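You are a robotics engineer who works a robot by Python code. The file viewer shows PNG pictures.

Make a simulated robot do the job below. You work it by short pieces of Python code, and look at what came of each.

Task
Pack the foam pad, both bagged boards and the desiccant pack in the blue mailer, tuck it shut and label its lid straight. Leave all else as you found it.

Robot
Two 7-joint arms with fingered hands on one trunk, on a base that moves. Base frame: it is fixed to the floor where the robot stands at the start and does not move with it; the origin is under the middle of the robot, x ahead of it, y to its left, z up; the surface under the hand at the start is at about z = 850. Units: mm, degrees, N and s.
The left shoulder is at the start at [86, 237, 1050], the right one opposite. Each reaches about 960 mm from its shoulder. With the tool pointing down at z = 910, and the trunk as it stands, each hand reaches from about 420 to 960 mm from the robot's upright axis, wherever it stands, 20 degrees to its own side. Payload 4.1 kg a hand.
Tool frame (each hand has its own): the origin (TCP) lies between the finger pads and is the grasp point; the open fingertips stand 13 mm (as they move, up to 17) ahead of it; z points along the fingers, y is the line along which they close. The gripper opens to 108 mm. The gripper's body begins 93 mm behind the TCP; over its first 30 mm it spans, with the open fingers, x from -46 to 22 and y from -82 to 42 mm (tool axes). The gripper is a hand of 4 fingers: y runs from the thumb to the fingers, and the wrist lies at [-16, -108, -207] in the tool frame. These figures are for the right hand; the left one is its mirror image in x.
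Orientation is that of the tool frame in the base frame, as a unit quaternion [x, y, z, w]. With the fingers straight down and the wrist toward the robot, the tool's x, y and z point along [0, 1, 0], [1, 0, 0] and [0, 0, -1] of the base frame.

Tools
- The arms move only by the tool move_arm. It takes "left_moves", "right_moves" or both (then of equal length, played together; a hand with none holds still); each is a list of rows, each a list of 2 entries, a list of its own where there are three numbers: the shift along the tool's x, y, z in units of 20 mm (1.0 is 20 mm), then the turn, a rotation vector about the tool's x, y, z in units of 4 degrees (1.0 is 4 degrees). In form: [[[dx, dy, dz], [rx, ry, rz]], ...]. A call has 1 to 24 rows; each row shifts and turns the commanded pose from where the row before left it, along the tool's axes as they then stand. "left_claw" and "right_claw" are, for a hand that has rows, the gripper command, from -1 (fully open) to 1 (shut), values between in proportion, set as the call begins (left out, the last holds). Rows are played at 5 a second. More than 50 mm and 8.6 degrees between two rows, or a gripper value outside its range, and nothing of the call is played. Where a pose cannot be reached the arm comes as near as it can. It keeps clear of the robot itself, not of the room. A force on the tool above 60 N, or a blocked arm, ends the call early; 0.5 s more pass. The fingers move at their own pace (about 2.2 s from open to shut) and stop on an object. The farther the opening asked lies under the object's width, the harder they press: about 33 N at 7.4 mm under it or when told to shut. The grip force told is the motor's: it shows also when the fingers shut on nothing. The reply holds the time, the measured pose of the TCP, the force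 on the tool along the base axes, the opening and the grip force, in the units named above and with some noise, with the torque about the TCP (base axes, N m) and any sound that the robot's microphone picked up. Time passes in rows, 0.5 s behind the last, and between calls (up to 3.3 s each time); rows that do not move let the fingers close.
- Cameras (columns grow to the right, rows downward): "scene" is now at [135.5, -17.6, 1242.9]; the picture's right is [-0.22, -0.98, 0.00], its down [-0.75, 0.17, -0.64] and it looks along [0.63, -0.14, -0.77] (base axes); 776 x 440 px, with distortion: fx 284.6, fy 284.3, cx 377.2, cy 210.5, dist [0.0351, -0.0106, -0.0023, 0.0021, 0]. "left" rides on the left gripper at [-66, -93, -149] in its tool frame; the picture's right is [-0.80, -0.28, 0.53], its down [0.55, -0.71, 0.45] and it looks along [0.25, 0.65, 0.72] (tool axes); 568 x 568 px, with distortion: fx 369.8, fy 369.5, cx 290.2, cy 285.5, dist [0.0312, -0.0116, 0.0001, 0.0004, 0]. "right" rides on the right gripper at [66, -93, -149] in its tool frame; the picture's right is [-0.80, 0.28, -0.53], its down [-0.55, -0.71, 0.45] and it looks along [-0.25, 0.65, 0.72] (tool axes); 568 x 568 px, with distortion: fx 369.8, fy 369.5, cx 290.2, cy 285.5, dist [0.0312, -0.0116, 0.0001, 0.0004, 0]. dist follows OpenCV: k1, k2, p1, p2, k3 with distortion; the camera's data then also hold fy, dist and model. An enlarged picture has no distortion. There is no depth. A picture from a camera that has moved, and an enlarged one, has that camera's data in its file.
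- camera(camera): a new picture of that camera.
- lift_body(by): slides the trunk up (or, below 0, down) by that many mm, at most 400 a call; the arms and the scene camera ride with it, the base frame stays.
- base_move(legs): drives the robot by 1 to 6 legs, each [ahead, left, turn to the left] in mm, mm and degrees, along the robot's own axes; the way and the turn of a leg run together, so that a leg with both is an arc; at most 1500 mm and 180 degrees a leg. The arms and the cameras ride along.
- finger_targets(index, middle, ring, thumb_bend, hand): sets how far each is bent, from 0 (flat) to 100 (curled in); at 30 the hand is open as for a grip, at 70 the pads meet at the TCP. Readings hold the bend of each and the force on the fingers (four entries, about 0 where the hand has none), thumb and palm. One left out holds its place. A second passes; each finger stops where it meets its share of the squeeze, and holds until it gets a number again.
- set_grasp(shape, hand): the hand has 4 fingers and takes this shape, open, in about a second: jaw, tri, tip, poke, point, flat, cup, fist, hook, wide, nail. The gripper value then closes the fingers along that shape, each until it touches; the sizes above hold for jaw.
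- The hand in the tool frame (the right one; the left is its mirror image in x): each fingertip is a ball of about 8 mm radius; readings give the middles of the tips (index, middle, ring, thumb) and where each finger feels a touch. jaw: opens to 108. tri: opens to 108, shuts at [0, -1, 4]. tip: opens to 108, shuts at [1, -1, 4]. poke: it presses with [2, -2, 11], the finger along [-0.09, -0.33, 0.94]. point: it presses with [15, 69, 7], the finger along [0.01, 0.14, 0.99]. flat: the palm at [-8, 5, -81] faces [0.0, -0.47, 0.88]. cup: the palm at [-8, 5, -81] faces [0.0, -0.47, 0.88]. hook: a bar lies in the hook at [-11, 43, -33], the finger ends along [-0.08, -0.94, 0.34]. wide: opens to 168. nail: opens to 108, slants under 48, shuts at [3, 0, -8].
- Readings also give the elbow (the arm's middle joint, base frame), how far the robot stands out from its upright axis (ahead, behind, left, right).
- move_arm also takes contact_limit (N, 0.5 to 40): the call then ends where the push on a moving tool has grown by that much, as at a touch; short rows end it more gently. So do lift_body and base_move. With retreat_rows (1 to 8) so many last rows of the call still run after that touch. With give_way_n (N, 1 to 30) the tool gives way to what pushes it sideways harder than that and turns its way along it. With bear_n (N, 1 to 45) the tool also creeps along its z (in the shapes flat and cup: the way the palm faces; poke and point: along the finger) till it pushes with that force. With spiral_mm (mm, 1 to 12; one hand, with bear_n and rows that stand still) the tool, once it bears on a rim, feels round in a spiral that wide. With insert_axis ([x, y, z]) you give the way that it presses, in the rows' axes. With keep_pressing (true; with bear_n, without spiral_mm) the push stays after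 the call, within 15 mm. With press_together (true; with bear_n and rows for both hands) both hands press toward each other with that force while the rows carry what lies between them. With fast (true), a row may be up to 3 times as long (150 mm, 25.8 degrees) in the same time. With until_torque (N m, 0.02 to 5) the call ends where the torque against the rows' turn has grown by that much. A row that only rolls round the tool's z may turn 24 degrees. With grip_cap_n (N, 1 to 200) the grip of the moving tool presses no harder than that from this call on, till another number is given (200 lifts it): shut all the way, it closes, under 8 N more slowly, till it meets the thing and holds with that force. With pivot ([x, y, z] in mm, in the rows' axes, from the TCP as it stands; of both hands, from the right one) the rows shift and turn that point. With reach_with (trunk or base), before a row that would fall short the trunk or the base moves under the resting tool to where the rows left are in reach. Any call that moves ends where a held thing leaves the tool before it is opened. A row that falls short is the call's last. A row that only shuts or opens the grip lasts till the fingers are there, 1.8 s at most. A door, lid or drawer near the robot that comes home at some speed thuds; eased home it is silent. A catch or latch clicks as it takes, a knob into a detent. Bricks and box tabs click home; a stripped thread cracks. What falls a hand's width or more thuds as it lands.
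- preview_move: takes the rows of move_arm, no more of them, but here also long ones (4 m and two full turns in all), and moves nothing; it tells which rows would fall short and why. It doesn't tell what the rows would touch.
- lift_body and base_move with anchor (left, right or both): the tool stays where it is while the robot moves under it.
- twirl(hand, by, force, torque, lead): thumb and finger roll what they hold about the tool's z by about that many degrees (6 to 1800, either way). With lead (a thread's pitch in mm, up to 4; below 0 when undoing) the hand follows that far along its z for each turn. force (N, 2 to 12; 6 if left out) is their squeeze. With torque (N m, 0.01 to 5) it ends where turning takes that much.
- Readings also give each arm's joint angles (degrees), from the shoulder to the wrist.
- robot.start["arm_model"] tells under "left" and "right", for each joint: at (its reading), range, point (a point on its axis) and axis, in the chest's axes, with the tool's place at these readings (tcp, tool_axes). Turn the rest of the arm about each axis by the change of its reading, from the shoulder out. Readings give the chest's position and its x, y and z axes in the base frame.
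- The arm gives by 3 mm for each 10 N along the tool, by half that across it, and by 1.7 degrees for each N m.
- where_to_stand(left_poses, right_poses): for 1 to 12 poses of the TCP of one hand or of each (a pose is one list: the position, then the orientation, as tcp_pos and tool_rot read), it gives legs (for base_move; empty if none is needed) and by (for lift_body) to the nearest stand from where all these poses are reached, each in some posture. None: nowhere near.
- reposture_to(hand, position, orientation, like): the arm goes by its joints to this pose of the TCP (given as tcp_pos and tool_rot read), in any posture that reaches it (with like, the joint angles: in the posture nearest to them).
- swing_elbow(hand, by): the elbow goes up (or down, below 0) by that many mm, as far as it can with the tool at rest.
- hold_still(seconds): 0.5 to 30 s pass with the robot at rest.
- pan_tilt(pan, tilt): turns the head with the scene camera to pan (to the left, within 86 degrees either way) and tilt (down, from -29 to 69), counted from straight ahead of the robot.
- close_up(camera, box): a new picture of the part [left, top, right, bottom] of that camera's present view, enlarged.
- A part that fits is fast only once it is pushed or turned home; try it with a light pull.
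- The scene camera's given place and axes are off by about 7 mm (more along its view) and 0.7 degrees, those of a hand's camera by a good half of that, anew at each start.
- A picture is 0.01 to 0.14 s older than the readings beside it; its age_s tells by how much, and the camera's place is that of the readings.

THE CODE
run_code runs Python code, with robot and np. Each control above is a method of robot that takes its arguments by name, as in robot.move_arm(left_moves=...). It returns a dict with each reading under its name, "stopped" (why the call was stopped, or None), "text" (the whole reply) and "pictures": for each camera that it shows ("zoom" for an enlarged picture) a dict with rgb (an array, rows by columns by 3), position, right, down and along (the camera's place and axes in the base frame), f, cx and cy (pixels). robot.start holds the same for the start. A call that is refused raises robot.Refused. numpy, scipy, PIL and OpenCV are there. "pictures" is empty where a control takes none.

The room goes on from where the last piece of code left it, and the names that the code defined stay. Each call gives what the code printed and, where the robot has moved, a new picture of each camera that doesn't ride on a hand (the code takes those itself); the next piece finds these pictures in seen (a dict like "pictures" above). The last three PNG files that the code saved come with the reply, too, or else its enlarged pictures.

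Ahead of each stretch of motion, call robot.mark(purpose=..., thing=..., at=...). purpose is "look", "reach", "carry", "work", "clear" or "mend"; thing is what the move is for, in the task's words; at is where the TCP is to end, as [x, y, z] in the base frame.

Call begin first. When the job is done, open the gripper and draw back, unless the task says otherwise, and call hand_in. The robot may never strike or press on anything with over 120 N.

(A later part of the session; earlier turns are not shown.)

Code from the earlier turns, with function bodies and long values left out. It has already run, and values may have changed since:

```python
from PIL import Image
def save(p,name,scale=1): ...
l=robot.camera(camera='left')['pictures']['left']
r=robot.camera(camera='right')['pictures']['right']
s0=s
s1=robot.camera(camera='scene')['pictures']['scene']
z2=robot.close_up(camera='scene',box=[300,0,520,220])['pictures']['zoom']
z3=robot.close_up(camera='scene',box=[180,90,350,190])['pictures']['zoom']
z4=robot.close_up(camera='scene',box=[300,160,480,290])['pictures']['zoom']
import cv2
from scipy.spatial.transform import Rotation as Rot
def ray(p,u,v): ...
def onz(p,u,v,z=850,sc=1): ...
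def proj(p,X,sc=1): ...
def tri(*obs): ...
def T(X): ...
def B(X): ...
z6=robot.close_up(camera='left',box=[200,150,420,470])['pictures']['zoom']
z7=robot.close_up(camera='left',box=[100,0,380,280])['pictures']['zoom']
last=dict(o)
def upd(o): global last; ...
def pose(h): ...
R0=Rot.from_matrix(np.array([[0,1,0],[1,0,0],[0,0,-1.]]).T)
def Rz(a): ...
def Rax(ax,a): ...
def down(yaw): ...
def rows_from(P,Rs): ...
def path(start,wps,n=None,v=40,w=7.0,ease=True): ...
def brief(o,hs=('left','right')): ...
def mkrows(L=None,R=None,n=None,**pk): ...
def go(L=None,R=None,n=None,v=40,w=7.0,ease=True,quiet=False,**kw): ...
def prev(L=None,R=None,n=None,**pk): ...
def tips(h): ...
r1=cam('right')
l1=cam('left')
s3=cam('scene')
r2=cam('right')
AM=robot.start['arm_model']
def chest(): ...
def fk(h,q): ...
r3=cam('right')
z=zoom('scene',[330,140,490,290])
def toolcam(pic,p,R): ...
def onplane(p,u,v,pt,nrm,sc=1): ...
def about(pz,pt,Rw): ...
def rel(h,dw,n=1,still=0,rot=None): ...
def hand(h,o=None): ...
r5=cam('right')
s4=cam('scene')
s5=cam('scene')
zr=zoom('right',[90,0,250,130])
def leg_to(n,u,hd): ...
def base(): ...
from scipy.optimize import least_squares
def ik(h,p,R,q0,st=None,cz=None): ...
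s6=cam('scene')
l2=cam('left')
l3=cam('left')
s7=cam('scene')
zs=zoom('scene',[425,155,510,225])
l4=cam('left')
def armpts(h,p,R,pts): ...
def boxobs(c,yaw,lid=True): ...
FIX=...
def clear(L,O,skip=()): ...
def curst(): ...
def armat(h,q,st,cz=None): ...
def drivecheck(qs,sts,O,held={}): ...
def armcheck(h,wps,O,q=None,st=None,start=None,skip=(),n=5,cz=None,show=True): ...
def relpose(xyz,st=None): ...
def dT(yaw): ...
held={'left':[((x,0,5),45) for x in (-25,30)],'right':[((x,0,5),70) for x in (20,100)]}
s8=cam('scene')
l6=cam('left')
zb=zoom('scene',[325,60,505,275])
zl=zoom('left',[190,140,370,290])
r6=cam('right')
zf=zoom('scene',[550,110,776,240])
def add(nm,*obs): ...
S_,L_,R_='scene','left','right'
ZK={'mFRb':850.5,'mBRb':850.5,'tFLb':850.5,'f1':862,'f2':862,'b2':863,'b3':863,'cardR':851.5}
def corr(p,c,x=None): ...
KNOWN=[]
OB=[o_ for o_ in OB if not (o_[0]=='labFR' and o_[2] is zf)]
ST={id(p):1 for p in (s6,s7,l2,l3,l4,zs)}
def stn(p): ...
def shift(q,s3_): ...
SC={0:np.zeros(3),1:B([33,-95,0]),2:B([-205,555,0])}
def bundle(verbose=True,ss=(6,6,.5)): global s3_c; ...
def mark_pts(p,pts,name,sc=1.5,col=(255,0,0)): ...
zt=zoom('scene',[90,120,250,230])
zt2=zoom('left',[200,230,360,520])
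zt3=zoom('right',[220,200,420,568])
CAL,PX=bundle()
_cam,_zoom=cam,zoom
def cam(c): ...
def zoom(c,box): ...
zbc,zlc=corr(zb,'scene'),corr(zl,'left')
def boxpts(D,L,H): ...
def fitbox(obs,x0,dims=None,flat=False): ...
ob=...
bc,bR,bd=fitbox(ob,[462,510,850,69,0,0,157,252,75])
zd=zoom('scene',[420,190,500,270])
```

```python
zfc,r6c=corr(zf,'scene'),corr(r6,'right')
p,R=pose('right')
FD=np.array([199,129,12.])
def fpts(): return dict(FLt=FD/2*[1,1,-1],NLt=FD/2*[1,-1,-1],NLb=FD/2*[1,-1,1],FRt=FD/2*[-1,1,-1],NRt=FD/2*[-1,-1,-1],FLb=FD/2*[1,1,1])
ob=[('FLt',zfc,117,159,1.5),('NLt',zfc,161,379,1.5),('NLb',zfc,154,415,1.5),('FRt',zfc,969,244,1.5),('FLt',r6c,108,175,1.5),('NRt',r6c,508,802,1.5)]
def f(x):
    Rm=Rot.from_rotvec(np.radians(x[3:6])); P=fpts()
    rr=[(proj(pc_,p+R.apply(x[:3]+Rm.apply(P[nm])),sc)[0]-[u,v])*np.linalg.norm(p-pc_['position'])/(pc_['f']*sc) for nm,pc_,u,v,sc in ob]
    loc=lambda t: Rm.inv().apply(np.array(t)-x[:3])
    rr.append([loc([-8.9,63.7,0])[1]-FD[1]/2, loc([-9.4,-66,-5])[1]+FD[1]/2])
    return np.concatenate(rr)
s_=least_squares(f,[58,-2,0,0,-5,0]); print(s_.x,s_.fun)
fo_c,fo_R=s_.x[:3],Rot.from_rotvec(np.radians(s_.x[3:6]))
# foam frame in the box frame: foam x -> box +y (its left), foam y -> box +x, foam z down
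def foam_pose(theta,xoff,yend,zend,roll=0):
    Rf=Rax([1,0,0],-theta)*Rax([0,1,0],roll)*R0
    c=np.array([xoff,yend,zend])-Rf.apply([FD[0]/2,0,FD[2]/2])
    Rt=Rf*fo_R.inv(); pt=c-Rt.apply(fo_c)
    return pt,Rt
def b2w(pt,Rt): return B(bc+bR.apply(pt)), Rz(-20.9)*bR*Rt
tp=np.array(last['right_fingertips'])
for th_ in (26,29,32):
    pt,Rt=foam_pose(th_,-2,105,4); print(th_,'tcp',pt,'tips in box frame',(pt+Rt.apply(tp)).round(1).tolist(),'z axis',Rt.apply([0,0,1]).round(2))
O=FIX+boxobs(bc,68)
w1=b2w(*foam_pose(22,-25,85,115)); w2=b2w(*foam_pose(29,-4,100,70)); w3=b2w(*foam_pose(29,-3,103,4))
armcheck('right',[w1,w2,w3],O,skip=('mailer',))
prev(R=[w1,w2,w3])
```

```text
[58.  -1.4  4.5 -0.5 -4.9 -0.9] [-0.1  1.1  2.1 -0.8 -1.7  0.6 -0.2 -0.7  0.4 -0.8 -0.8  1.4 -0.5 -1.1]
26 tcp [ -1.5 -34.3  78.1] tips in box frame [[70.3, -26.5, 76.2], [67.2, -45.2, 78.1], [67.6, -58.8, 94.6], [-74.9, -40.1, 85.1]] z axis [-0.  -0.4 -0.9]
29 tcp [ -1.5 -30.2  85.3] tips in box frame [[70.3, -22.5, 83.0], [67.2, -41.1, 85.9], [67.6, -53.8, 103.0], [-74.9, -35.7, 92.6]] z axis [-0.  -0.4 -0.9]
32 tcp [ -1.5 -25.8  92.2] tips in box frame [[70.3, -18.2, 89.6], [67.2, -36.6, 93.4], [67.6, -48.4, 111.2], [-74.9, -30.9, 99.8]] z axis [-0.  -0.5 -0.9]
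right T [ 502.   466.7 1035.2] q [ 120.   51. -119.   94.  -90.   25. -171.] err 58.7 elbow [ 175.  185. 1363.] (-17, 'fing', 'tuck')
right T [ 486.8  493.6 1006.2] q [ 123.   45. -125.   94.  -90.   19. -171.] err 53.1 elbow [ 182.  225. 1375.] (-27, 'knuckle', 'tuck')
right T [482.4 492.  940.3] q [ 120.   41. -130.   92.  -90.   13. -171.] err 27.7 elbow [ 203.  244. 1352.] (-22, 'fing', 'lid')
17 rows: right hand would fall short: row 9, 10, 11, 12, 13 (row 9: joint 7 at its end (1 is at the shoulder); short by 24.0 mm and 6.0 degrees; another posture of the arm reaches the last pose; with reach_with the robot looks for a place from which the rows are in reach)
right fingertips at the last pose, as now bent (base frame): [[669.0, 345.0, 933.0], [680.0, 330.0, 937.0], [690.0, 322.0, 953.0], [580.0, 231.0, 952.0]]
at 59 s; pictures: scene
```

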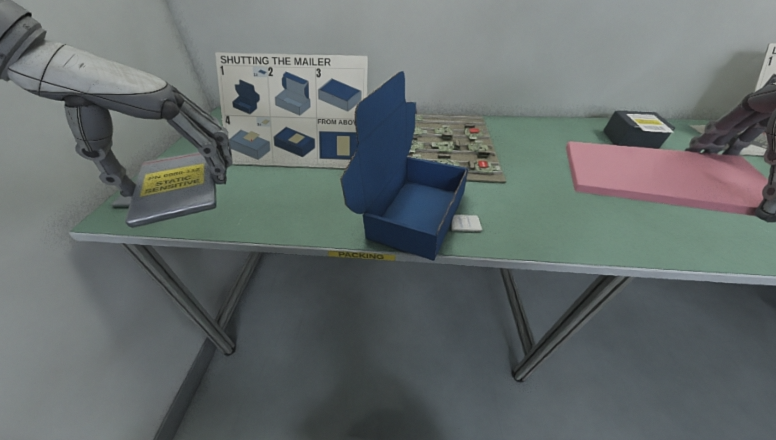

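```python
def boxobs(c,yaw,lid=True):
    Rm=Rz(yaw); c=np.array([c[0],c[1],0.])
    O=[('mailer',c+[0,0,889],Rm,np.array([80,127,39.]))]
    if lid:
        O+=[('lid',c+Rm.apply([82,0,1000]),Rm,np.array([6,185,80.])),('tuck',c+Rm.apply([86,0,1118]),Rm,np.array([10,118,40.]))]
    return O
O=FIX+boxobs(bc,68)
w0=b2w(*foam_pose(18,-110,90,150)); w1=b2w(*foam_pose(24,-22,92,95)); w2=b2w(*foam_pose(27.5,-7,100,50)); w3=b2w(*foam_pose(27.5,-6,102,4))
qc=np.array(last['right_joint angles'])
for q0 in ([60,60,-30,100,90,-60,20],[80,50,-60,90,110,-40,0],[100,50,-90,90,100,-25,0]):
    q,e,pts=ik('right',*w0,q0); print(q,e,T(pts[3]))
    armcheck('right',[w1,w2,w3],O,q=q,start=w0,skip=('mailer',))
    res=[]
    for f_ in np.linspace(0,1,21):
        pp,RR,pts=armat('right',qc+(q-qc)*f_,curst()); L=armpts('right',pp,RR,pts)+[(pp+RR.apply(c),r_,'held') for c,r_ in held['right']]
        res.append(clear(L,O)+(round(f_,2),))
        if round(f_*20)%4==0: print('    ',T(pp).round(0),RR.apply([0,0,1]).round(1))
    print(min(res))
```

```text
[ 73.   55.4 -43.5 105.4  85.4 -78.2  -8.3] 0.005015961779459923 [ 188.3   85.8 1140.4]
right T [ 494.   472.2 1020.1] q [ 73.  45. -51. 105.  70. -74.  -3.] err 0.0 elbow [ 222.  141. 1113.] (3, 'fing', 'lid')
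right T [486.9 488.8 982.9] q [ 70.  44. -54. 108.  61. -72.   1.] err 0.0 elbow [ 221.  145. 1087.] (-10, 'fing', 'lid')
right T [484.1 487.9 936.9] q [ 66.  43. -56. 109.  57. -69.   1.] err 0.0 elbow [ 213.  141. 1059.] (-10, 'fing', 'lid')
     [ 256.  164. 1119.] [-0.1  0.  -1. ]
     [ 264.  378. 1239.] [ 0.2  0.9 -0.4]
     [ 317.  397. 1438.] [0.3 0.7 0.6]
     [ 476.  311. 1458.] [ 0.7 -0.2  0.7]
     [ 572.  314. 1264.] [ 0.8 -0.5 -0.3]
     [ 468.  393. 1067.] [ 0.1 -0.2 -1. ]
(43, 'held', 'mailer', np.float64(1.0))
[ 89.1  64.  -68.6 105.9  95.9 -60.8  -8.5] 0.0034808055741058497 [ 165.3   72.9 1231.2]
right T [ 494.   472.2 1020.1] q [ 88.  53. -74. 106.  79. -57.   2.] err 0.0 elbow [ 210.  126. 1207.] (3, 'fing', 'lid')
right T [486.9 488.8 982.9] q [ 85.  51. -76. 109.  67. -55.   9.] err 0.0 elbow [ 216.  130. 1183.] (-10, 'fing', 'lid')
right T [484.1 487.9 936.9] q [ 81.  50. -78. 110.  61. -53.  11.] err 0.0 elbow [ 216.  128. 1154.] (-10, 'fing', 'lid')
     [ 256.  164. 1119.] [-0.1  0.  -1. ]
     [ 254.  371. 1223.] [ 0.2  0.9 -0.5]
     [ 313.  411. 1406.] [0.3 0.8 0.5]
     [ 471.  355. 1433.] [ 0.8 -0.   0.6]
     [ 566.  349. 1258.] [ 0.9 -0.4 -0.3]
     [ 468.  393. 1067.] [ 0.1 -0.2 -1. ]
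(43, 'held', 'mailer', np.float64(1.0))
[106.5  65.6 -92.9 105.6 106.2 -46.9 -11.8] 0.0039416881953678665 [ 147.5   89.5 1306.5]
right T [ 494.   472.2 1020.1] q [105.  55. -98. 106.  86. -40.   5.] err 0.0 elbow [ 194.  145. 1293.] (3, 'fing', 'lid')
right T [486.9 488.8 982.9] q [ 102.   53. -100.  110.   71.  -38.   17.] err 0.0 elbow [ 205.  149. 1270.] (-10, 'fing', 'lid')
right T [484.1 487.9 936.9] q [  97.   52. -100.  110.   62.  -37.   21.] err 0.0 elbow [ 214.  146. 1239.] (-10, 'fing', 'lid')
     [ 256.  164. 1119.] [-0.1  0.  -1. ]
     [ 245.  370. 1213.] [ 0.1  0.9 -0.5]
     [ 306.  428. 1384.] [0.3 0.8 0.5]
     [ 468.  398. 1408.] [0.8 0.1 0.6]
     [ 560.  386. 1244.] [ 0.9 -0.3 -0.3]
     [ 468.  393. 1067.] [ 0.1 -0.2 -1. ]
(43, 'held', 'mailer', np.float64(1.0))
at 59 s; pictures: none, as the robot has not moved
```

```python
q,e,pts=ik('right',*w0,[70,58,-40,104,88,-75,0])
robot.mark(purpose='carry',thing='foam pad',at=w3[0].tolist())
o=upd(robot.reposture_to(hand='right',position=w0[0].tolist(),orientation=w0[1].as_quat().tolist(),like=q.tolist())); brief(o,['right']); hand('right',o); print(T(last['right_elbow']))
r7=cam('right');save(r7,'r7',1.5)
s9=cam('scene');save(s9,'s9',2)
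```

```text
Traceback (most recent call last):
  File "code45", line 4, in <module>
    o=upd(robot.reposture_to(hand='right',position=w0[0].tolist(),orientation=w0[1].as_quat().tolist(),like=q.tolist())); brief(o,['right']); hand('right',o); print(T(last['right_elbow']))
          ~~~~~~~~~~~~~~~~~~^^^^^^^^^^^^^^^^^^^^^^^^^^^^^^^^^^^^^^^^^^^^^^^^^^^^^^^^^^^^^^^^^^^^^^^^^^^^^^^^^^^^^^^^^^^
Refused: it found no way there; nothing moved
at 59 s; pictures: scene
```

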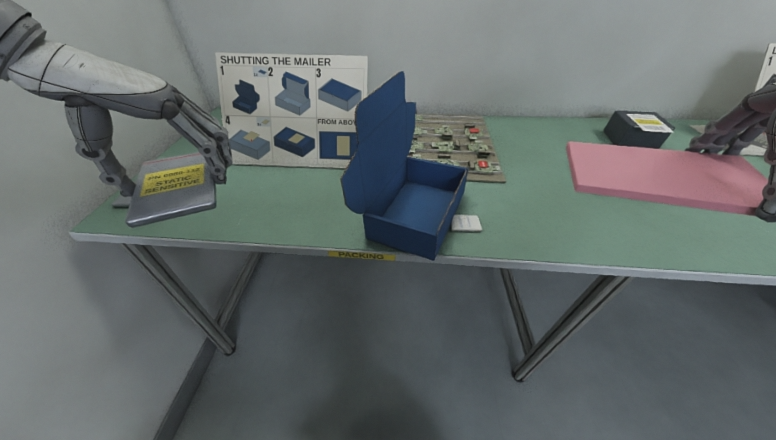

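```python
for nm,w in (('w0',w0),('w1',w1),('w2',w2),('w3',w3)):
    for q0 in ([85,51,-76,109,-113,55,-165],[102,53,-100,110,-110,38,-160],[115,50,-120,110,-110,25,-150]):
        q,e,pts=ik('right',*w,q0); print(nm,q.round(0),round(e,1),T(pts[3]).round(0))
def turned(w,a): return w[0],Rz(a)*w[1]
wa=turned(b2w(*foam_pose(30,-110,90,130)),-25); wb=b2w(*foam_pose(33,-18,92,70)); 
prev(R=[wa,wb,w3]); prev(R=[wa,w2,w3]); prev(R=[wa])
```

```text
w0 [ 125.   62. -123.  102.  -90.   25. -171.] 77.3 [ 124.  128. 1382.]
w0 [ 126.   62. -123.  102.  -90.   25. -171.] 77.3 [ 124.  128. 1382.]
w0 [ 126.   62. -123.  102.  -90.   25. -171.] 77.3 [ 124.  128. 1382.]
w1 [ 121.   49. -122.   94.  -90.   22. -171.] 48.6 [ 177.  196. 1368.]
w1 [ 121.   49. -122.   94.  -90.   22. -171.] 48.6 [ 177.  196. 1368.]
w1 [ 121.   49. -122.   94.  -90.   22. -171.] 48.6 [ 177.  197. 1368.]
w2 [ 121.   45. -126.   93.  -90.   17. -171.] 30.0 [ 189.  224. 1364.]
w2 [ 121.   45. -126.   93.  -90.   17. -171.] 30.0 [ 189.  225. 1365.]
w2 [ 121.   45. -126.   93.  -90.   17. -171.] 30.0 [ 189.  225. 1365.]
w3 [ 119.   41. -130.   92.  -90.   13. -171.] 21.2 [ 204.  238. 1347.]
w3 [ 119.   41. -130.   92.  -90.   13. -171.] 21.2 [ 204.  238. 1348.]
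w3 [ 119.   41. -130.   92.  -90.   13. -171.] 21.2 [ 204.  238. 1348.]
17 rows: right hand would fall short: row 12, 13, 14 (row 12: joint 7 at its end (1 is at the shoulder); short by 27.0 mm and 6.0 degrees; another posture of the arm reaches the last pose; with reach_with the robot looks for a place from which the rows are in reach)
right fingertips at the last pose, as now bent (base frame): [[669.0, 341.0, 930.0], [680.0, 326.0, 933.0], [691.0, 317.0, 950.0], [580.0, 226.0, 949.0]]
16 rows: right hand would fall short: row 12, 13, 14 (row 12: joint 7 at its end (1 is at the shoulder); short by 32.0 mm and 6.0 degrees; another posture of the arm reaches the last pose; with reach_with the robot looks for a place from which the rows are in reach)
right fingertips at the last pose, as now bent (base frame): [[669.0, 341.0, 930.0], [680.0, 326.0, 933.0], [691.0, 317.0, 950.0], [580.0, 226.0, 949.0]]
12 rows: every row is in reach
right fingertips at the last pose, as now bent (base frame): [[631.0, 240.0, 1068.0], [635.0, 223.0, 1072.0], [641.0, 211.0, 1089.0], [502.0, 175.0, 1087.0]]
at 59 s; pictures: scene
```

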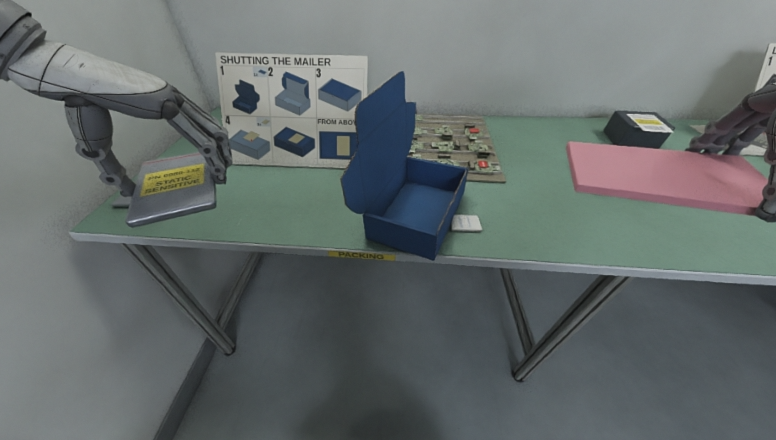

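```python
from scipy.optimize import minimize
stc=curst()
def jpath(qa,qb,n=13):
    P=[];Rs=[]
    for f_ in np.linspace(0,1,n):
        pp,RR,pts=armat('right',qa+(qb-qa)*f_,stc);P.append(pp);Rs.append(RR)
    P=np.array(P); d=P[-1]-P[0]; t=np.clip((P-P[0])@d/(d@d+1e-9),0,1)
    dev=np.linalg.norm(P-P[0]-np.outer(t,d),axis=1).max()
    dev2=np.linalg.norm(P-P[0]-np.outer(np.linspace(0,1,n),d),axis=1).max()
    ln=np.linalg.norm(np.diff(P,axis=0),axis=1).sum(); ang=sum((Rs[i].inv()*Rs[i+1]).magnitude() for i in range(n-1))
    return dev,dev2,min(P[0,2],P[-1,2])-P[:,2].min(),ln,np.degrees(ang),P,Rs
rg=np.array(AM['right']['range'])
def cost(qb):
    dev,dev2,sink,ln,ang,P,Rs=jpath(qc,qb,9)
    c=ln+2*ang+np.linalg.norm(P[-1]-w0[0])+2*np.degrees((Rs[-1].inv()*w0[1]).magnitude())
    return c+20*max(0,dev2-165)+20*max(0,sink-30)+30*max(0,qb[5]+25)+30*max(0,40-qb[4])+30*np.maximum(0,rg[:,0]+8-qb).sum()+30*np.maximum(0,qb-rg[:,1]+8).sum()
best=[]
for q0 in ([106,65,-93,105,100,-30,-10],[70,80,-50,110,70,-30,0],[90,100,-60,120,60,-30,20]):
    s_=minimize(cost,np.array(q0,float),method='Powell',options=dict(maxfev=2500,xtol=.5,ftol=1e-3)); j=jpath(qc,s_.x)
    print(s_.x.round(0),round(s_.fun),np.round(j[:5]),T(j[5][-1]),j[6][-1].apply([0,0,1]).round(2),j[6][-1].apply([1,0,0]).round(2)); best.append((s_.fun,s_.x))
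```

```text
[ 80.  79. -70. 136.  40. -15.  99.] 1847 [110. 166.   0. 496. 347.] [ 318.4  517.5 1177.2] [ 0.3  0.7 -0.6] [-0.4  0.7  0.6]
[125.  55. -98.  94.  40. -35. 117.] 1919 [102. 167.   0. 649. 352.] [ 546.3  557.4 1422.4] [ 0.8  0.3 -0.6] [0.  0.9 0.5]
[ 69.  80. -72. 128.  40. -18. 136.] 1768 [140. 167.   0. 470. 392.] [ 407.7  436.7 1102.8] [ 0.4  0.8 -0.4] [0.2 0.3 0.9]
at 59 s; pictures: none, as the robot has not moved
```

```python
for st_ in [(-205,380,0),(-205,300,0),(-190,380,15),(-160,380,25),(-190,450,25)]:
    print('stand',st_)
    q,e,pts=ik('right',*wa,qc,st_)
    armcheck('right',[w1,w2,w3],O,q=q,st=st_,start=wa,skip=('mailer',),n=2)
    drivecheck({'left':last['left_joint angles'],'right':qc},[stc.round(0),st_],O,held)
print(robot.where_to_stand(right_poses=[list(w[0])+list(w[1].as_quat()) for w in (w1,w3)])['text'])
```

```text
stand (-205, 380, 0)
right T [ 494.   472.2 1020.1] q [ 112.   32. -100.   78.  -90.   39. -171.] err 35.7 elbow [ 233.  122. 1308.] (3, 'fing', 'lid')
right T [486.9 488.8 982.9] q [ 112.   28. -105.   77.  -90.   35. -171.] err 28.6 elbow [ 236.  149. 1302.] (-10, 'fing', 'lid')
right T [484.1 487.9 936.9] q [ 110.   26. -109.   76.  -90.   31. -171.] err 18.1 elbow [ 243.  159. 1284.] (-9, 'fing', 'lid')
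left [-205.  555.   -0.] -> (-205, 380, 0) (61, 'held', 'lid', np.float64(1.0))
right [-205.  555.   -0.] -> (-205, 380, 0) (198, 'held', 'table', np.float64(0.0))
stand (-205, 300, 0)
right T [ 494.   472.2 1020.1] q [ 111.   22.  -96.   68.  -90.   42. -171.] err 36.1 elbow [ 240.  107. 1287.] (3, 'fing', 'lid')
right T [486.9 488.8 982.9] q [ 111.   18. -101.   66.  -90.   39. -171.] err 30.0 elbow [ 239.  134. 1278.] (-10, 'fing', 'lid')
right T [484.1 487.9 936.9] q [ 109.   16. -104.   65.  -90.   35. -171.] err 20.9 elbow [ 244.  142. 1258.] (-9, 'fing', 'lid')
left [-205.  555.   -0.] -> (-205, 300, 0) (57, 'held', 'lid', np.float64(0.8))
right [-205.  555.   -0.] -> (-205, 300, 0) (198, 'held', 'table', np.float64(0.0))
stand (-190, 380, 15)
right T [ 494.   472.2 1020.1] q [ 109.   53. -102.   91.  -90.   43. -171.] err 13.6 elbow [ 295.  104. 1313.] (3, 'fing', 'lid')
right T [486.9 488.8 982.9] q [ 109.   49. -106.   90.  -92.   40. -170.] err 6.1 elbow [ 302.  130. 1309.] (-10, 'fing', 'lid')
right T [484.1 487.9 936.9] q [ 107.   47. -107.   91.  -99.   37. -164.] err 0.0 elbow [ 310.  139. 1290.] (-9, 'fing', 'lid')
left [-205.  555.   -0.] -> (-190, 380, 15) (122, 'fore', 'wallL', np.float64(0.0))
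right [-205.  555.   -0.] -> (-190, 380, 15) (194, 'held', 'table', np.float64(0.35))
stand (-160, 380, 25)
right T [ 494.   472.2 1020.1] q [  85.   68.  -68.  102. -102.   65. -171.] err 0.1 elbow [ 372.   75. 1219.] (3, 'fing', 'lid')
right T [486.9 488.8 982.9] q [  84.   64.  -70.  105. -110.   65. -165.] err 0.0 elbow [ 381.   94. 1206.] (-10, 'fing', 'lid')
right T [484.1 487.9 936.9] q [  80.   63.  -72.  106. -116.   62. -162.] err 0.0 elbow [ 384.   95. 1185.] (-9, 'fing', 'lid')
left [-205.  555.   -0.] -> (-160, 380, 25) (122, 'fore', 'wallL', np.float64(0.0))
right [-205.  555.   -0.] -> (-160, 380, 25) (142, 'held', 'mailer', np.float64(1.0))
stand (-190, 450, 25)
right T [ 494.   472.2 1020.1] q [ 119.   75. -120.  105.  -90.   37. -171.] err 14.4 elbow [ 283.  122. 1343.] (3, 'fing', 'lid')
right T [486.9 488.8 982.9] q [ 119.   70. -125.  105.  -94.   32. -168.] err 5.5 elbow [ 294.  152. 1348.] (-10, 'fing', 'lid')
right T [484.1 487.9 936.9] q [ 115.   68. -125.  106. -104.   30. -158.] err 0.0 elbow [ 308.  165. 1331.] (-9, 'fing', 'lid')
left [-205.  555.   -0.] -> (-190, 450, 25) (122, 'fore', 'wallL', np.float64(0.0))
right [-205.  555.   -0.] -> (-190, 450, 25) (122, 'held', 'mailer', np.float64(1.0))
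legs: []
by: 0.0
at 59 s; pictures: scene
```

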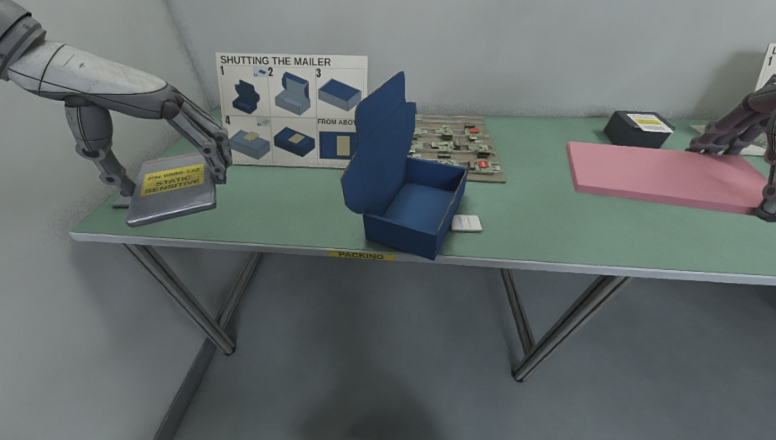

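```python
def bw(c,yaw,pt,Rt): return B(np.array([c[0],c[1],850.5])+Rz(yaw).apply(pt)), Rz(yaw-20.9)*Rt
gp=np.array([-78,-45,58.]); gR=R0
for st_ in [(-100,360,25),(-60,330,25),(-80,300,35),(-40,400,25),(-50,280,30)]:
    print('stand',st_)
    q,e,pts=ik('right',*wa,qc,st_)
    q=armcheck('right',[w1,w3],O,q=q,st=st_,start=wa,skip=('mailer','lid'),n=2)
    g0=b2w(gp,gR)
    q=armcheck('right',[g0,bw((455,610),68,gp,gR),bw((460,620),0,gp,gR)],O,q=q,st=st_,start=w3,skip=('mailer','lid','tuck','table'),n=3)
    drivecheck({'left':last['left_joint angles'],'right':qc},[stc.round(0),st_],O,held)
```

```text
stand (-100, 360, 25)
right T [ 494.   472.2 1020.1] q [  74.   59.  -48.  111. -111.   83. -164.] err 0.0 elbow [ 448.   83. 1153.] (8, 'fing', 'tuck')
right T [484.1 487.9 936.9] q [  69.   55.  -53.  115. -124.   80. -159.] err 0.0 elbow [ 451.   99. 1110.] (23, 'knuckle', 'tuck')
right T [465.3 415.9 917.7] q [  53.   68.  -44.  112. -100.   66. -170.] err 0.0 elbow [ 408.   -6. 1089.] (100, 'fing', 'rack')
right T [467.5 520.8 908.5] q [  60.   53.  -49.  105. -110.   67. -163.] err 0.0 elbow [ 441.   86. 1063.] (96, 'fing', 'rack')
right T [382.  575.  908.5] q [  78.   30.  -63.  110. -130.  114.  -73.] err 0.0 elbow [ 449.  275. 1102.] (108, 'fing', 'rack')
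left [-205.  555.   -0.] -> (-100, 360, 25) (122, 'fore', 'wallL', np.float64(0.0))
right [-205.  555.   -0.] -> (-100, 360, 25) (140, 'held', 'mailer', np.float64(1.0))
stand (-60, 330, 25)
right T [ 494.   472.2 1020.1] q [  78.   54.  -50.  114. -113.   86. -156.] err 0.0 elbow [ 496.   91. 1161.] (8, 'fing', 'tuck')
right T [484.1 487.9 936.9] q [  73.   49.  -57.  117. -126.   85. -151.] err 0.0 elbow [ 499.  112. 1117.] (23, 'knuckle', 'tuck')
right T [465.3 415.9 917.7] q [  57.   64.  -48.  117. -105.   68. -159.] err 0.0 elbow [ 463.   -8. 1089.] (100, 'fing', 'rack')
right T [467.5 520.8 908.5] q [  63.   49.  -51.  109. -114.   69. -154.] err 0.0 elbow [ 489.   89. 1065.] (96, 'fing', 'rack')
right T [382.  575.  908.5] q [  83.   24.  -68.  107. -126.  114.  -66.] err 0.0 elbow [ 475.  294. 1120.] (108, 'fing', 'rack')
left [-205.  555.   -0.] -> (-60, 330, 25) (113, 'fing', 'lid', np.float64(1.0))
right [-205.  555.   -0.] -> (-60, 330, 25) (147, 'held', 'mailer', np.float64(1.0))
stand (-80, 300, 35)
right T [ 494.   472.2 1020.1] q [  73.   64.  -47.  115. -112.   87. -155.] err 0.0 elbow [ 504.   93. 1162.] (8, 'fing', 'tuck')
right T [484.1 487.9 936.9] q [  68.   59.  -53.  118. -125.   85. -150.] err 0.0 elbow [ 507.  114. 1119.] (23, 'knuckle', 'tuck')
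right T [465.3 415.9 917.7] q [  51.   74.  -44.  119. -104.   65. -157.] err 0.0 elbow [ 471.   -9. 1109.] (100, 'fing', 'rack')
right T [467.5 520.8 908.5] q [  59.   59.  -48.  110. -114.   68. -152.] err 0.0 elbow [ 498.   89. 1075.] (96, 'fing', 'rack')
right T [382.  575.  908.5] q [  81.   33.  -67.  108. -125.  114.  -64.] err 0.0 elbow [ 482.  299. 1125.] (108, 'fing', 'rack')
left [-205.  555.   -0.] -> (-80, 300, 35) (122, 'fore', 'wallL', np.float64(0.0))
right [-205.  555.   -0.] -> (-80, 300, 35) (123, 'held', 'mailer', np.float64(1.0))
stand (-40, 400, 25)
right T [ 494.   472.2 1020.1] q [  72.   64.  -45.  124. -109.   86. -156.] err 0.0 elbow [ 498.   92. 1160.] (8, 'fing', 'tuck')
right T [484.1 487.9 936.9] q [  67.   58.  -52.  128. -124.   86. -150.] err 0.0 elbow [ 505.  114. 1114.] (23, 'knuckle', 'tuck')
right T [465.3 415.9 917.7] q [  49.   76.  -43.  125. -100.   63. -163.] err 0.0 elbow [ 442.  -10. 1109.] (100, 'fing', 'rack')
right T [467.5 520.8 908.5] q [  57.   59.  -48.  119. -112.   68. -153.] err 0.0 elbow [ 490.   89. 1069.] (96, 'fing', 'rack')
right T [382.  575.  908.5] q [  85.   31.  -71.  120. -120.  114.  -56.] err 0.0 elbow [ 509.  325. 1143.] (108, 'fing', 'rack')
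left [-205.  555.   -0.] -> (-40, 400, 25) (122, 'fore', 'wallL', np.float64(0.0))
right [-205.  555.   -0.] -> (-40, 400, 25) (120, 'held', 'mailer', np.float64(1.0))
stand (-50, 280, 30)
right T [ 494.   472.2 1020.1] q [  79.   53.  -52.  113. -114.   88. -151.] err 0.0 elbow [ 525.   99. 1167.] (8, 'fing', 'tuck')
right T [484.1 487.9 936.9] q [  74.   48.  -58.  115. -127.   87. -146.] err 0.0 elbow [ 526.  122. 1123.] (23, 'knuckle', 'tuck')
right T [465.3 415.9 917.7] q [  59.   63.  -49.  118. -108.   70. -152.] err 0.0 elbow [ 503.   -4. 1094.] (100, 'fing', 'rack')
right T [467.5 520.8 908.5] q [  65.   49.  -52.  108. -117.   70. -148.] err 0.0 elbow [ 519.   94. 1071.] (96, 'fing', 'rack')
right T [382.  575.  908.5] q [  84.   23.  -68.  102. -125.  114.  -64.] err 0.0 elbow [ 482.  299. 1125.] (108, 'fing', 'rack')
left [-205.  555.   -0.] -> (-50, 280, 30) (119, 'fing', 'lid', np.float64(0.95))
right [-205.  555.   -0.] -> (-50, 280, 30) (146, 'held', 'mailer', np.float64(1.0))
at 59 s; pictures: none, as the robot has not moved
```

```python
drivecheck({'left':last['left_joint angles'],'right':qc},[stc.round(0),(-75,345,26)],O,held)
o=upd(robot.base_move(legs=[leg_to(-75,345,26)])); brief(o); base()
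s9=cam('scene');save(s9,'s9',2)
r7=cam('right');save(r7,'r7',1.5)
l7=cam('left');save(l7,'l7',1.5)
prev(R=[w0,w1,w2,w3])
```

```text
left [-205.  555.   -0.] -> (-75, 345, 26) (122, 'fore', 'wallL', np.float64(0.0))
right [-205.  555.   -0.] -> (-75, 345, 26) (138, 'held', 'mailer', np.float64(1.0))
t 61.0 stopped: None
left T [ 164.4  772.3 1128.9] base [ 429.1  662.8 1128.9] F_T [-0.7 -0.4  0.4] w 82.6 gf 16.1 ff [7.9, 2.9, 2.2, 0.0, 13.0, 0.1] J [36.7, 81.9, 14.3, 138.0, 121.5, -86.9, 9.6]
right T [ 519.1  203.9 1115.5] base [ 557.7    5.3 1115.5] F_T [-0.1 -0.4  0.3] w 131.0 gf 6.2 ff [0.5, 2.8, 2.9, 0.0, 6.0, 0.1] J [57.6, 102.0, -27.7, 116.8, -90.5, 88.8, -126.5]
base T [-75.  345.6] heading 26.4 chest [56.8, 349.6, 1126.9]
15 rows: every row is in reach
right fingertips at the last pose, as now bent (base frame): [[670.0, 341.0, 931.0], [682.0, 326.0, 934.0], [692.0, 317.0, 950.0], [582.0, 226.0, 949.0]]
at 61 s; pictures: scene, s9.png, r7.png, l7.png
```

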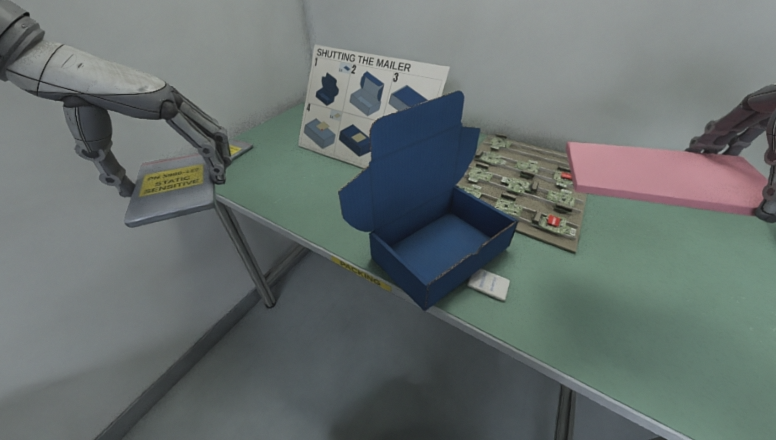

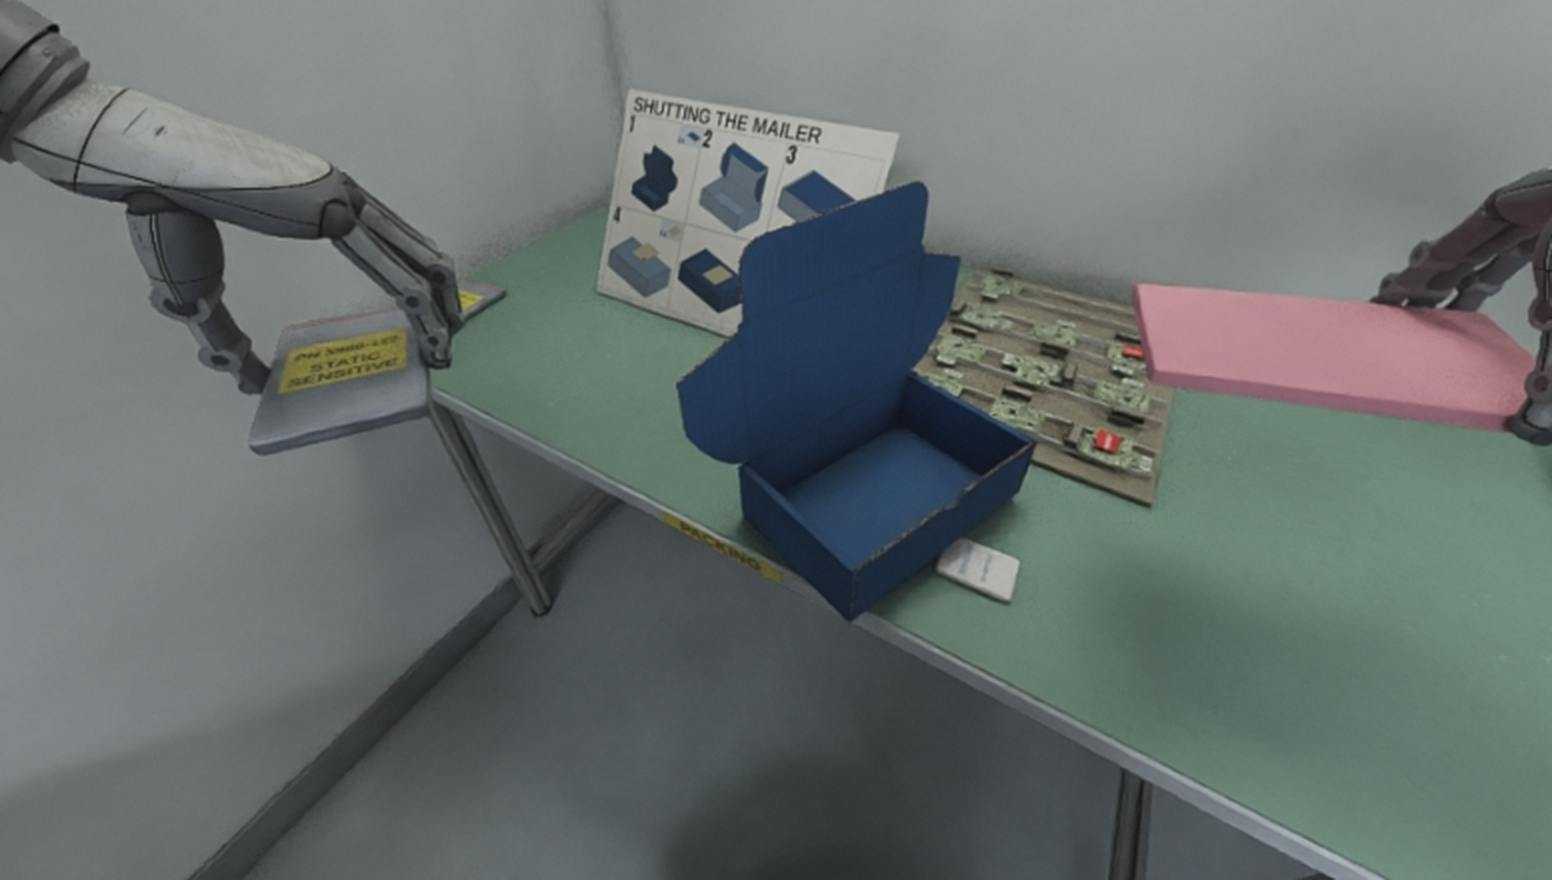

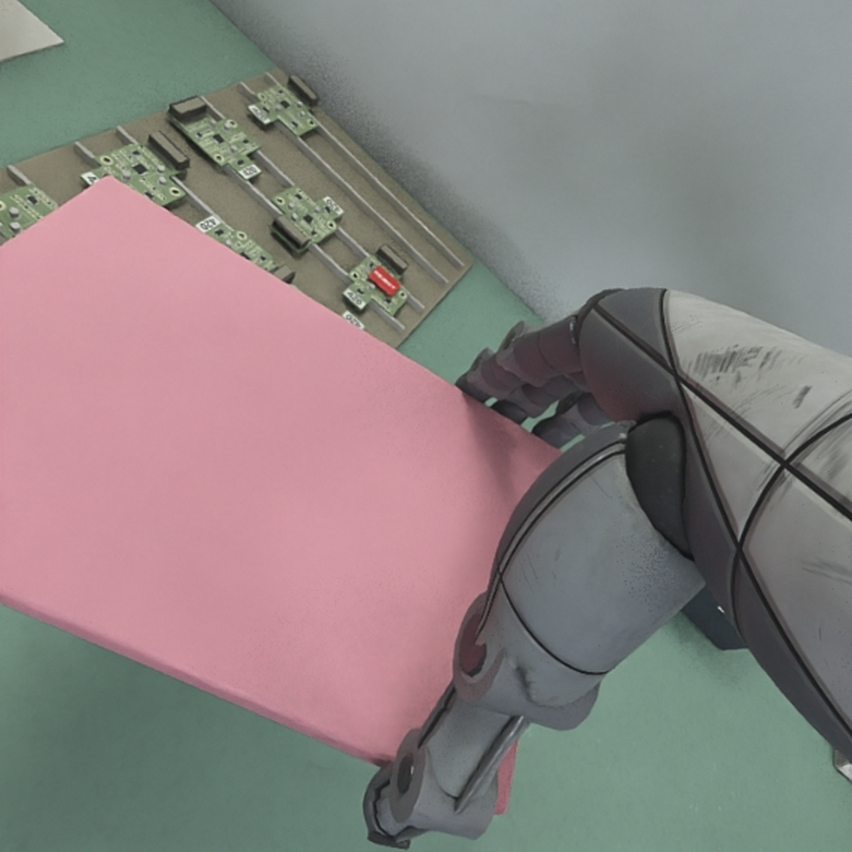

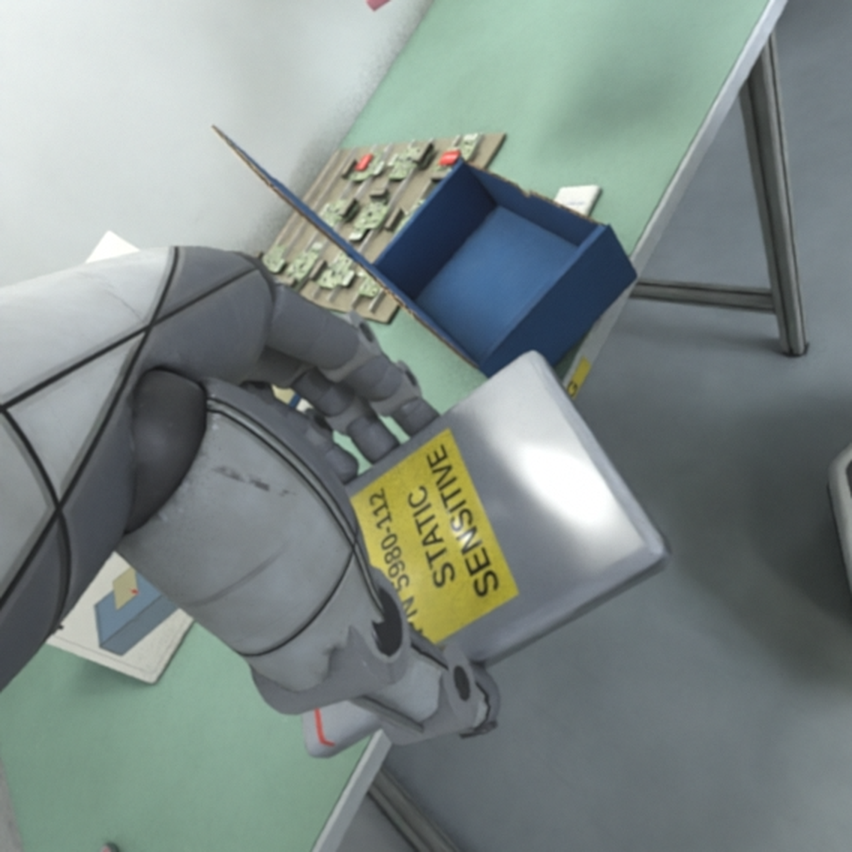

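```python
zb=zoom('scene',[325,80,535,320]);save(zb,'zb',2)
zl=zoom('left',[130,60,440,270]);save(zl,'zl',1.8)
```

```text
at 61 s; pictures: zb.png, zl.png
```

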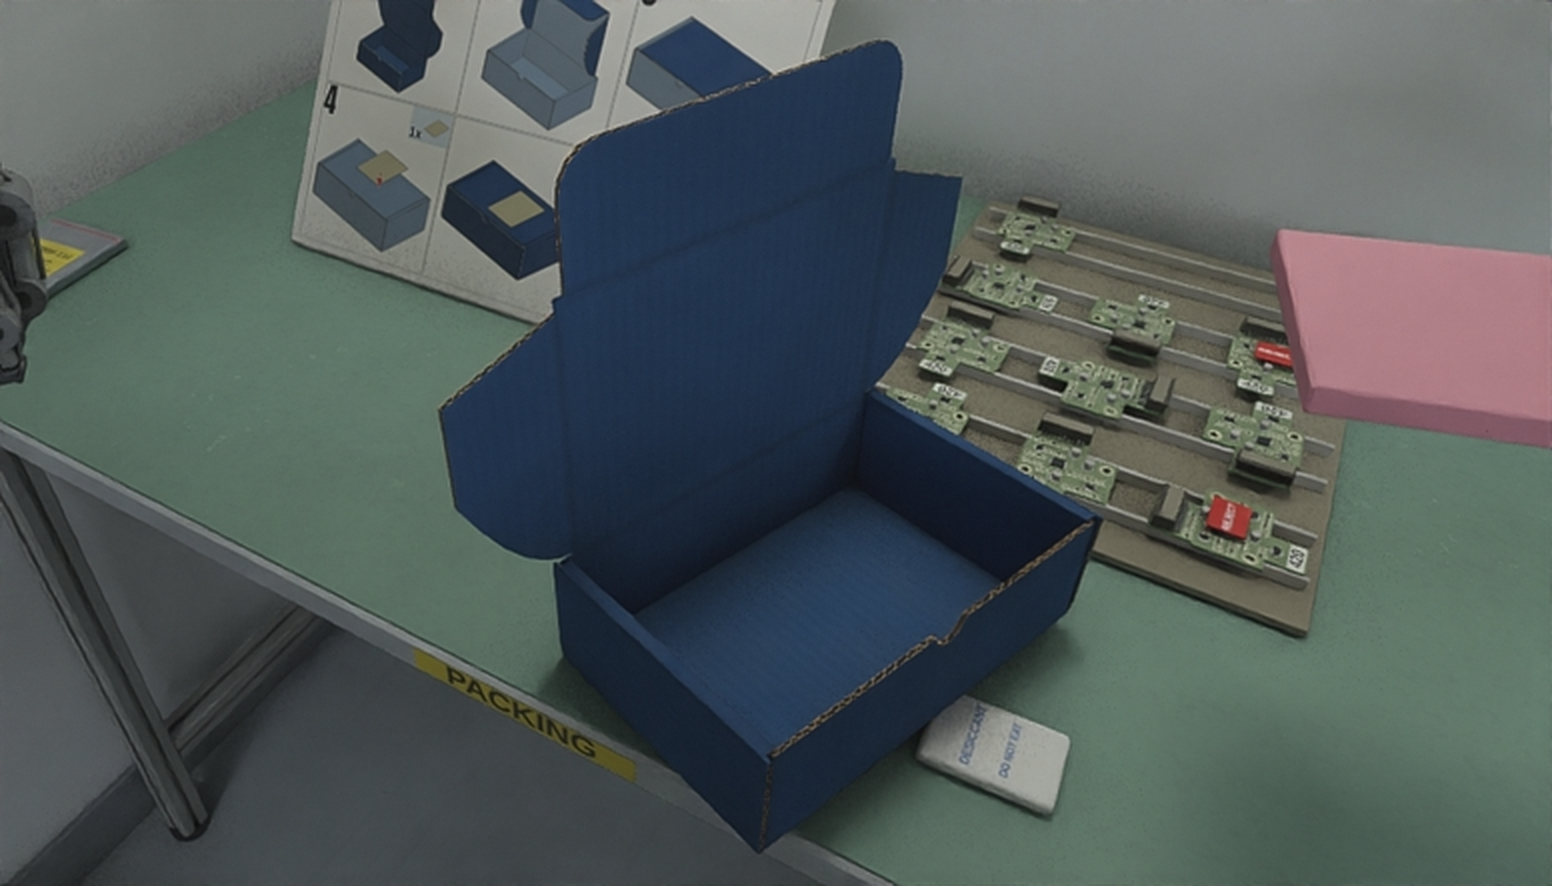

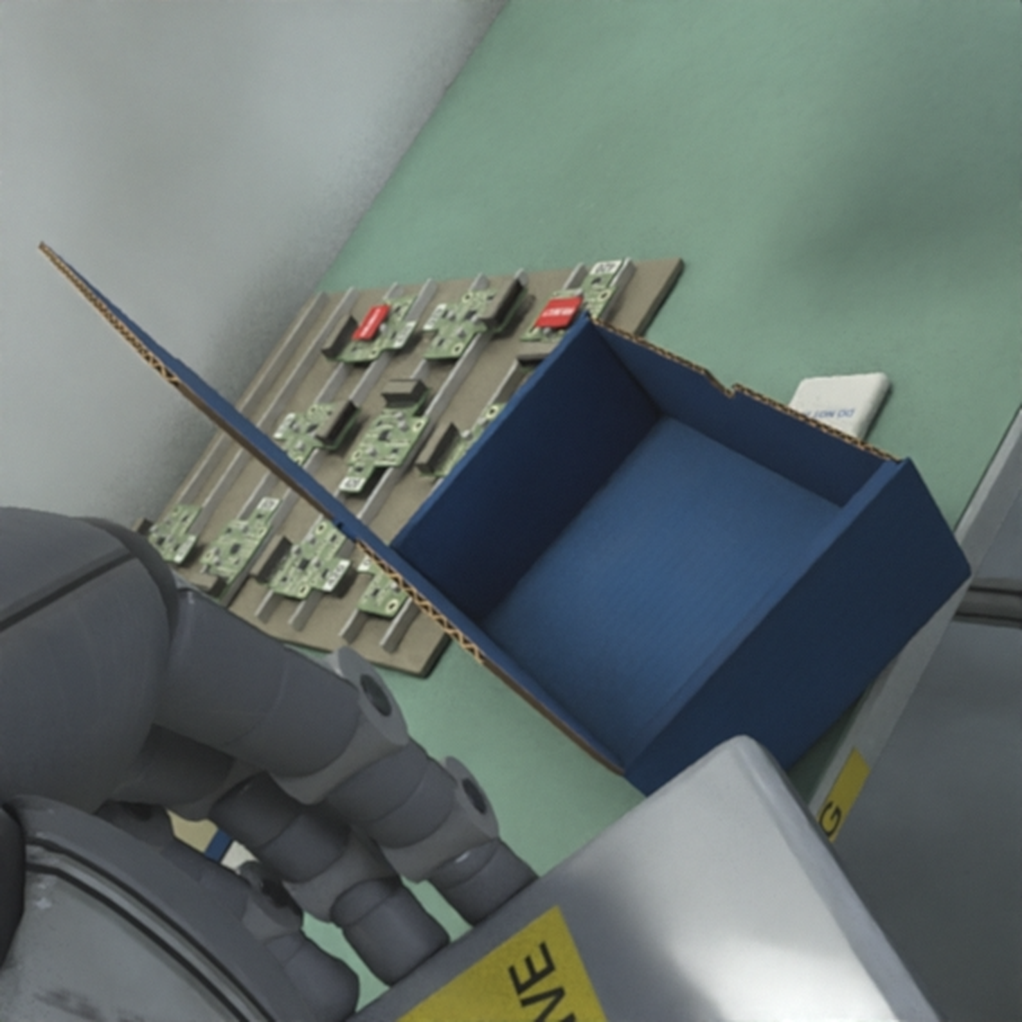

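```python
ob=[('FLt',zb,767,759,2),('FRt',zb,1101,517,2),('BRt',zb,877,388,2),('BLt',zb,555,566,2),('FLb',zb,760,852,2),('BLb',zb,562,655,2),('BRi',zb,851,487,2),('FRb',zb,1069,611,2),
    ('FLt',zl,907,458,1.8),('FRt',zl,585,312,1.8),('FLb',zl,972,572,1.8),('FRi',zl,664,417,1.8)]
bc,bR,bd=fitbox(ob,[451,502,855,68,0,3,157,252,75])
def inbox(X): return bR.inv().apply(T(X)-bc)
bn=B(bR.apply([1,0,0])); bp=B(bc+bR.apply([bd[0]/2-3,0,0]))
for nm,q in [('tuck top L',(600,135)),('tuck top R',(870,42)),('tuck side L',(557,200)),('tuck side R',(901,75)),('lid cL',(553,299)),('lid cR',(894,158)),('flapL root',(552,315)),('flapL tip',(440,411)),('flapL 2',(456,508)),('flapL 3',(500,545)),('flapL 4',(545,559)),('flapR tip',(962,178)),('flapR root',(896,172)),('flapR 2',(941,277)),('crease',(720,235)),('hinge',(720,478)),('creaseL',(567,420)),('creaseR',(877,290))]:
    print(nm,inbox(onplane(zb,*q,bp,bn,2)))
X,e=tri((zb,440,411,2),(zl,484,662,1.8));print('flapL tip',inbox(X),e)
X,e=tri((zb,553,299,2),(zl,338,525,1.8));print('lid cL',inbox(X),e)
print('bag2',T(onz(zb,128,243,858,2)),T(onz(zb,60,222,860,2)),T(onz(corr(zt,'scene'),236,520,855,1.5)))
w0=b2w(*foam_pose(16,-100,85,140)); w1=b2w(*foam_pose(24,-22,92,95)); w2=b2w(*foam_pose(27.5,-8,98,55)); w3=b2w(*foam_pose(27.5,-6,102,4))
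robot.mark(purpose='carry',thing='foam pad',at=w3[0].tolist())
o=go(R=[w0,w1,w2],v=30,w=6);hand('right',o);print(T(last['right_elbow']))
zb2=zoom('scene',[325,120,535,320]);save(zb2,'zb',1.6)
zl2=zoom('left',[200,40,440,270]);save(zl2,'zl',1.5)
r8=cam('right');save(r8,'r8',1.5)
```

```text
fit [452.5 502.2 853.7  68.1   0.6   4.4 159.5 250.9  74.2] rms mm 0.91
tuck top L [ 76.7  88.7 298.3]
tuck top R [ 76.7 -75.3 300.3]
tuck side L [ 76.7 112.1 277. ]
tuck side R [  76.7 -102.6  278.4]
lid cL [ 76.7 117.5 232.4]
lid cR [  76.7 -106.9  233.8]
flapL root [ 76.7 118.6 224.8]
flapL tip [ 76.7 180.1 200.9]
flapL 2 [ 76.7 179.7 145.3]
flapL 3 [ 76.7 159.1 109.6]
flapL 4 [ 76.7 133.7  84.7]
flapR tip [  76.7 -172.4  203.5]
flapR root [  76.7 -110.4  225. ]
flapR 2 [  76.7 -170.4  140.1]
crease [ 76.7  18.2 230.3]
hinge [76.7 10.  74.6]
creaseL [ 76.7 114.2 165.1]
creaseR [  76.7 -109.3  153.5]
flapL tip [ 80.  178.4 198.7] [0.2, 0.2]
lid cL [ 79.8 115.5 230.1] [0.2, 0.2]
bag2 [ 547.7 1188.5  858. ] [ 539.6 1267.4  860. ] [ 423.4 1268.1  855. ]
t 65.5 stopped: None
right T [493.6 488.8 986.1] base [635.5 280.6 986.1] F_T [ 0.2 -0.7 -0.6] w 131.0 gf 6.1 ff [0.6, 2.6, 3.0, 0.1, 6.1, 0.0] J [72.8, 54.0, -49.0, 116.4, -119.1, 88.3, -156.6]
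  >> right joints allow a turn about the tool's z of: [330.0, -10.0]
right fingers tips [[9.2, 71.7, -1.7], [-9.0, 68.9, 3.3], [-27.6, 69.6, -7.2], [-9.2, -73.2, -3.8]] bend [25.0, 26.0, 26.0, 0.0] touch [[9.0, 62.8, -5.8], [-9.7, 63.7, 4.5], [-27.9, 63.7, -6.6], [-8.7, -67.8, -5.3]]
 [[513.2, 558.0, 978.6], [529.4, 548.2, 980.9], [542.5, 544.8, 997.5], [471.6, 419.5, 998.8]]
[ 491.   112.8 1131.6]
at 66 s; pictures: scene, zb.png, zl.png, r8.png
```

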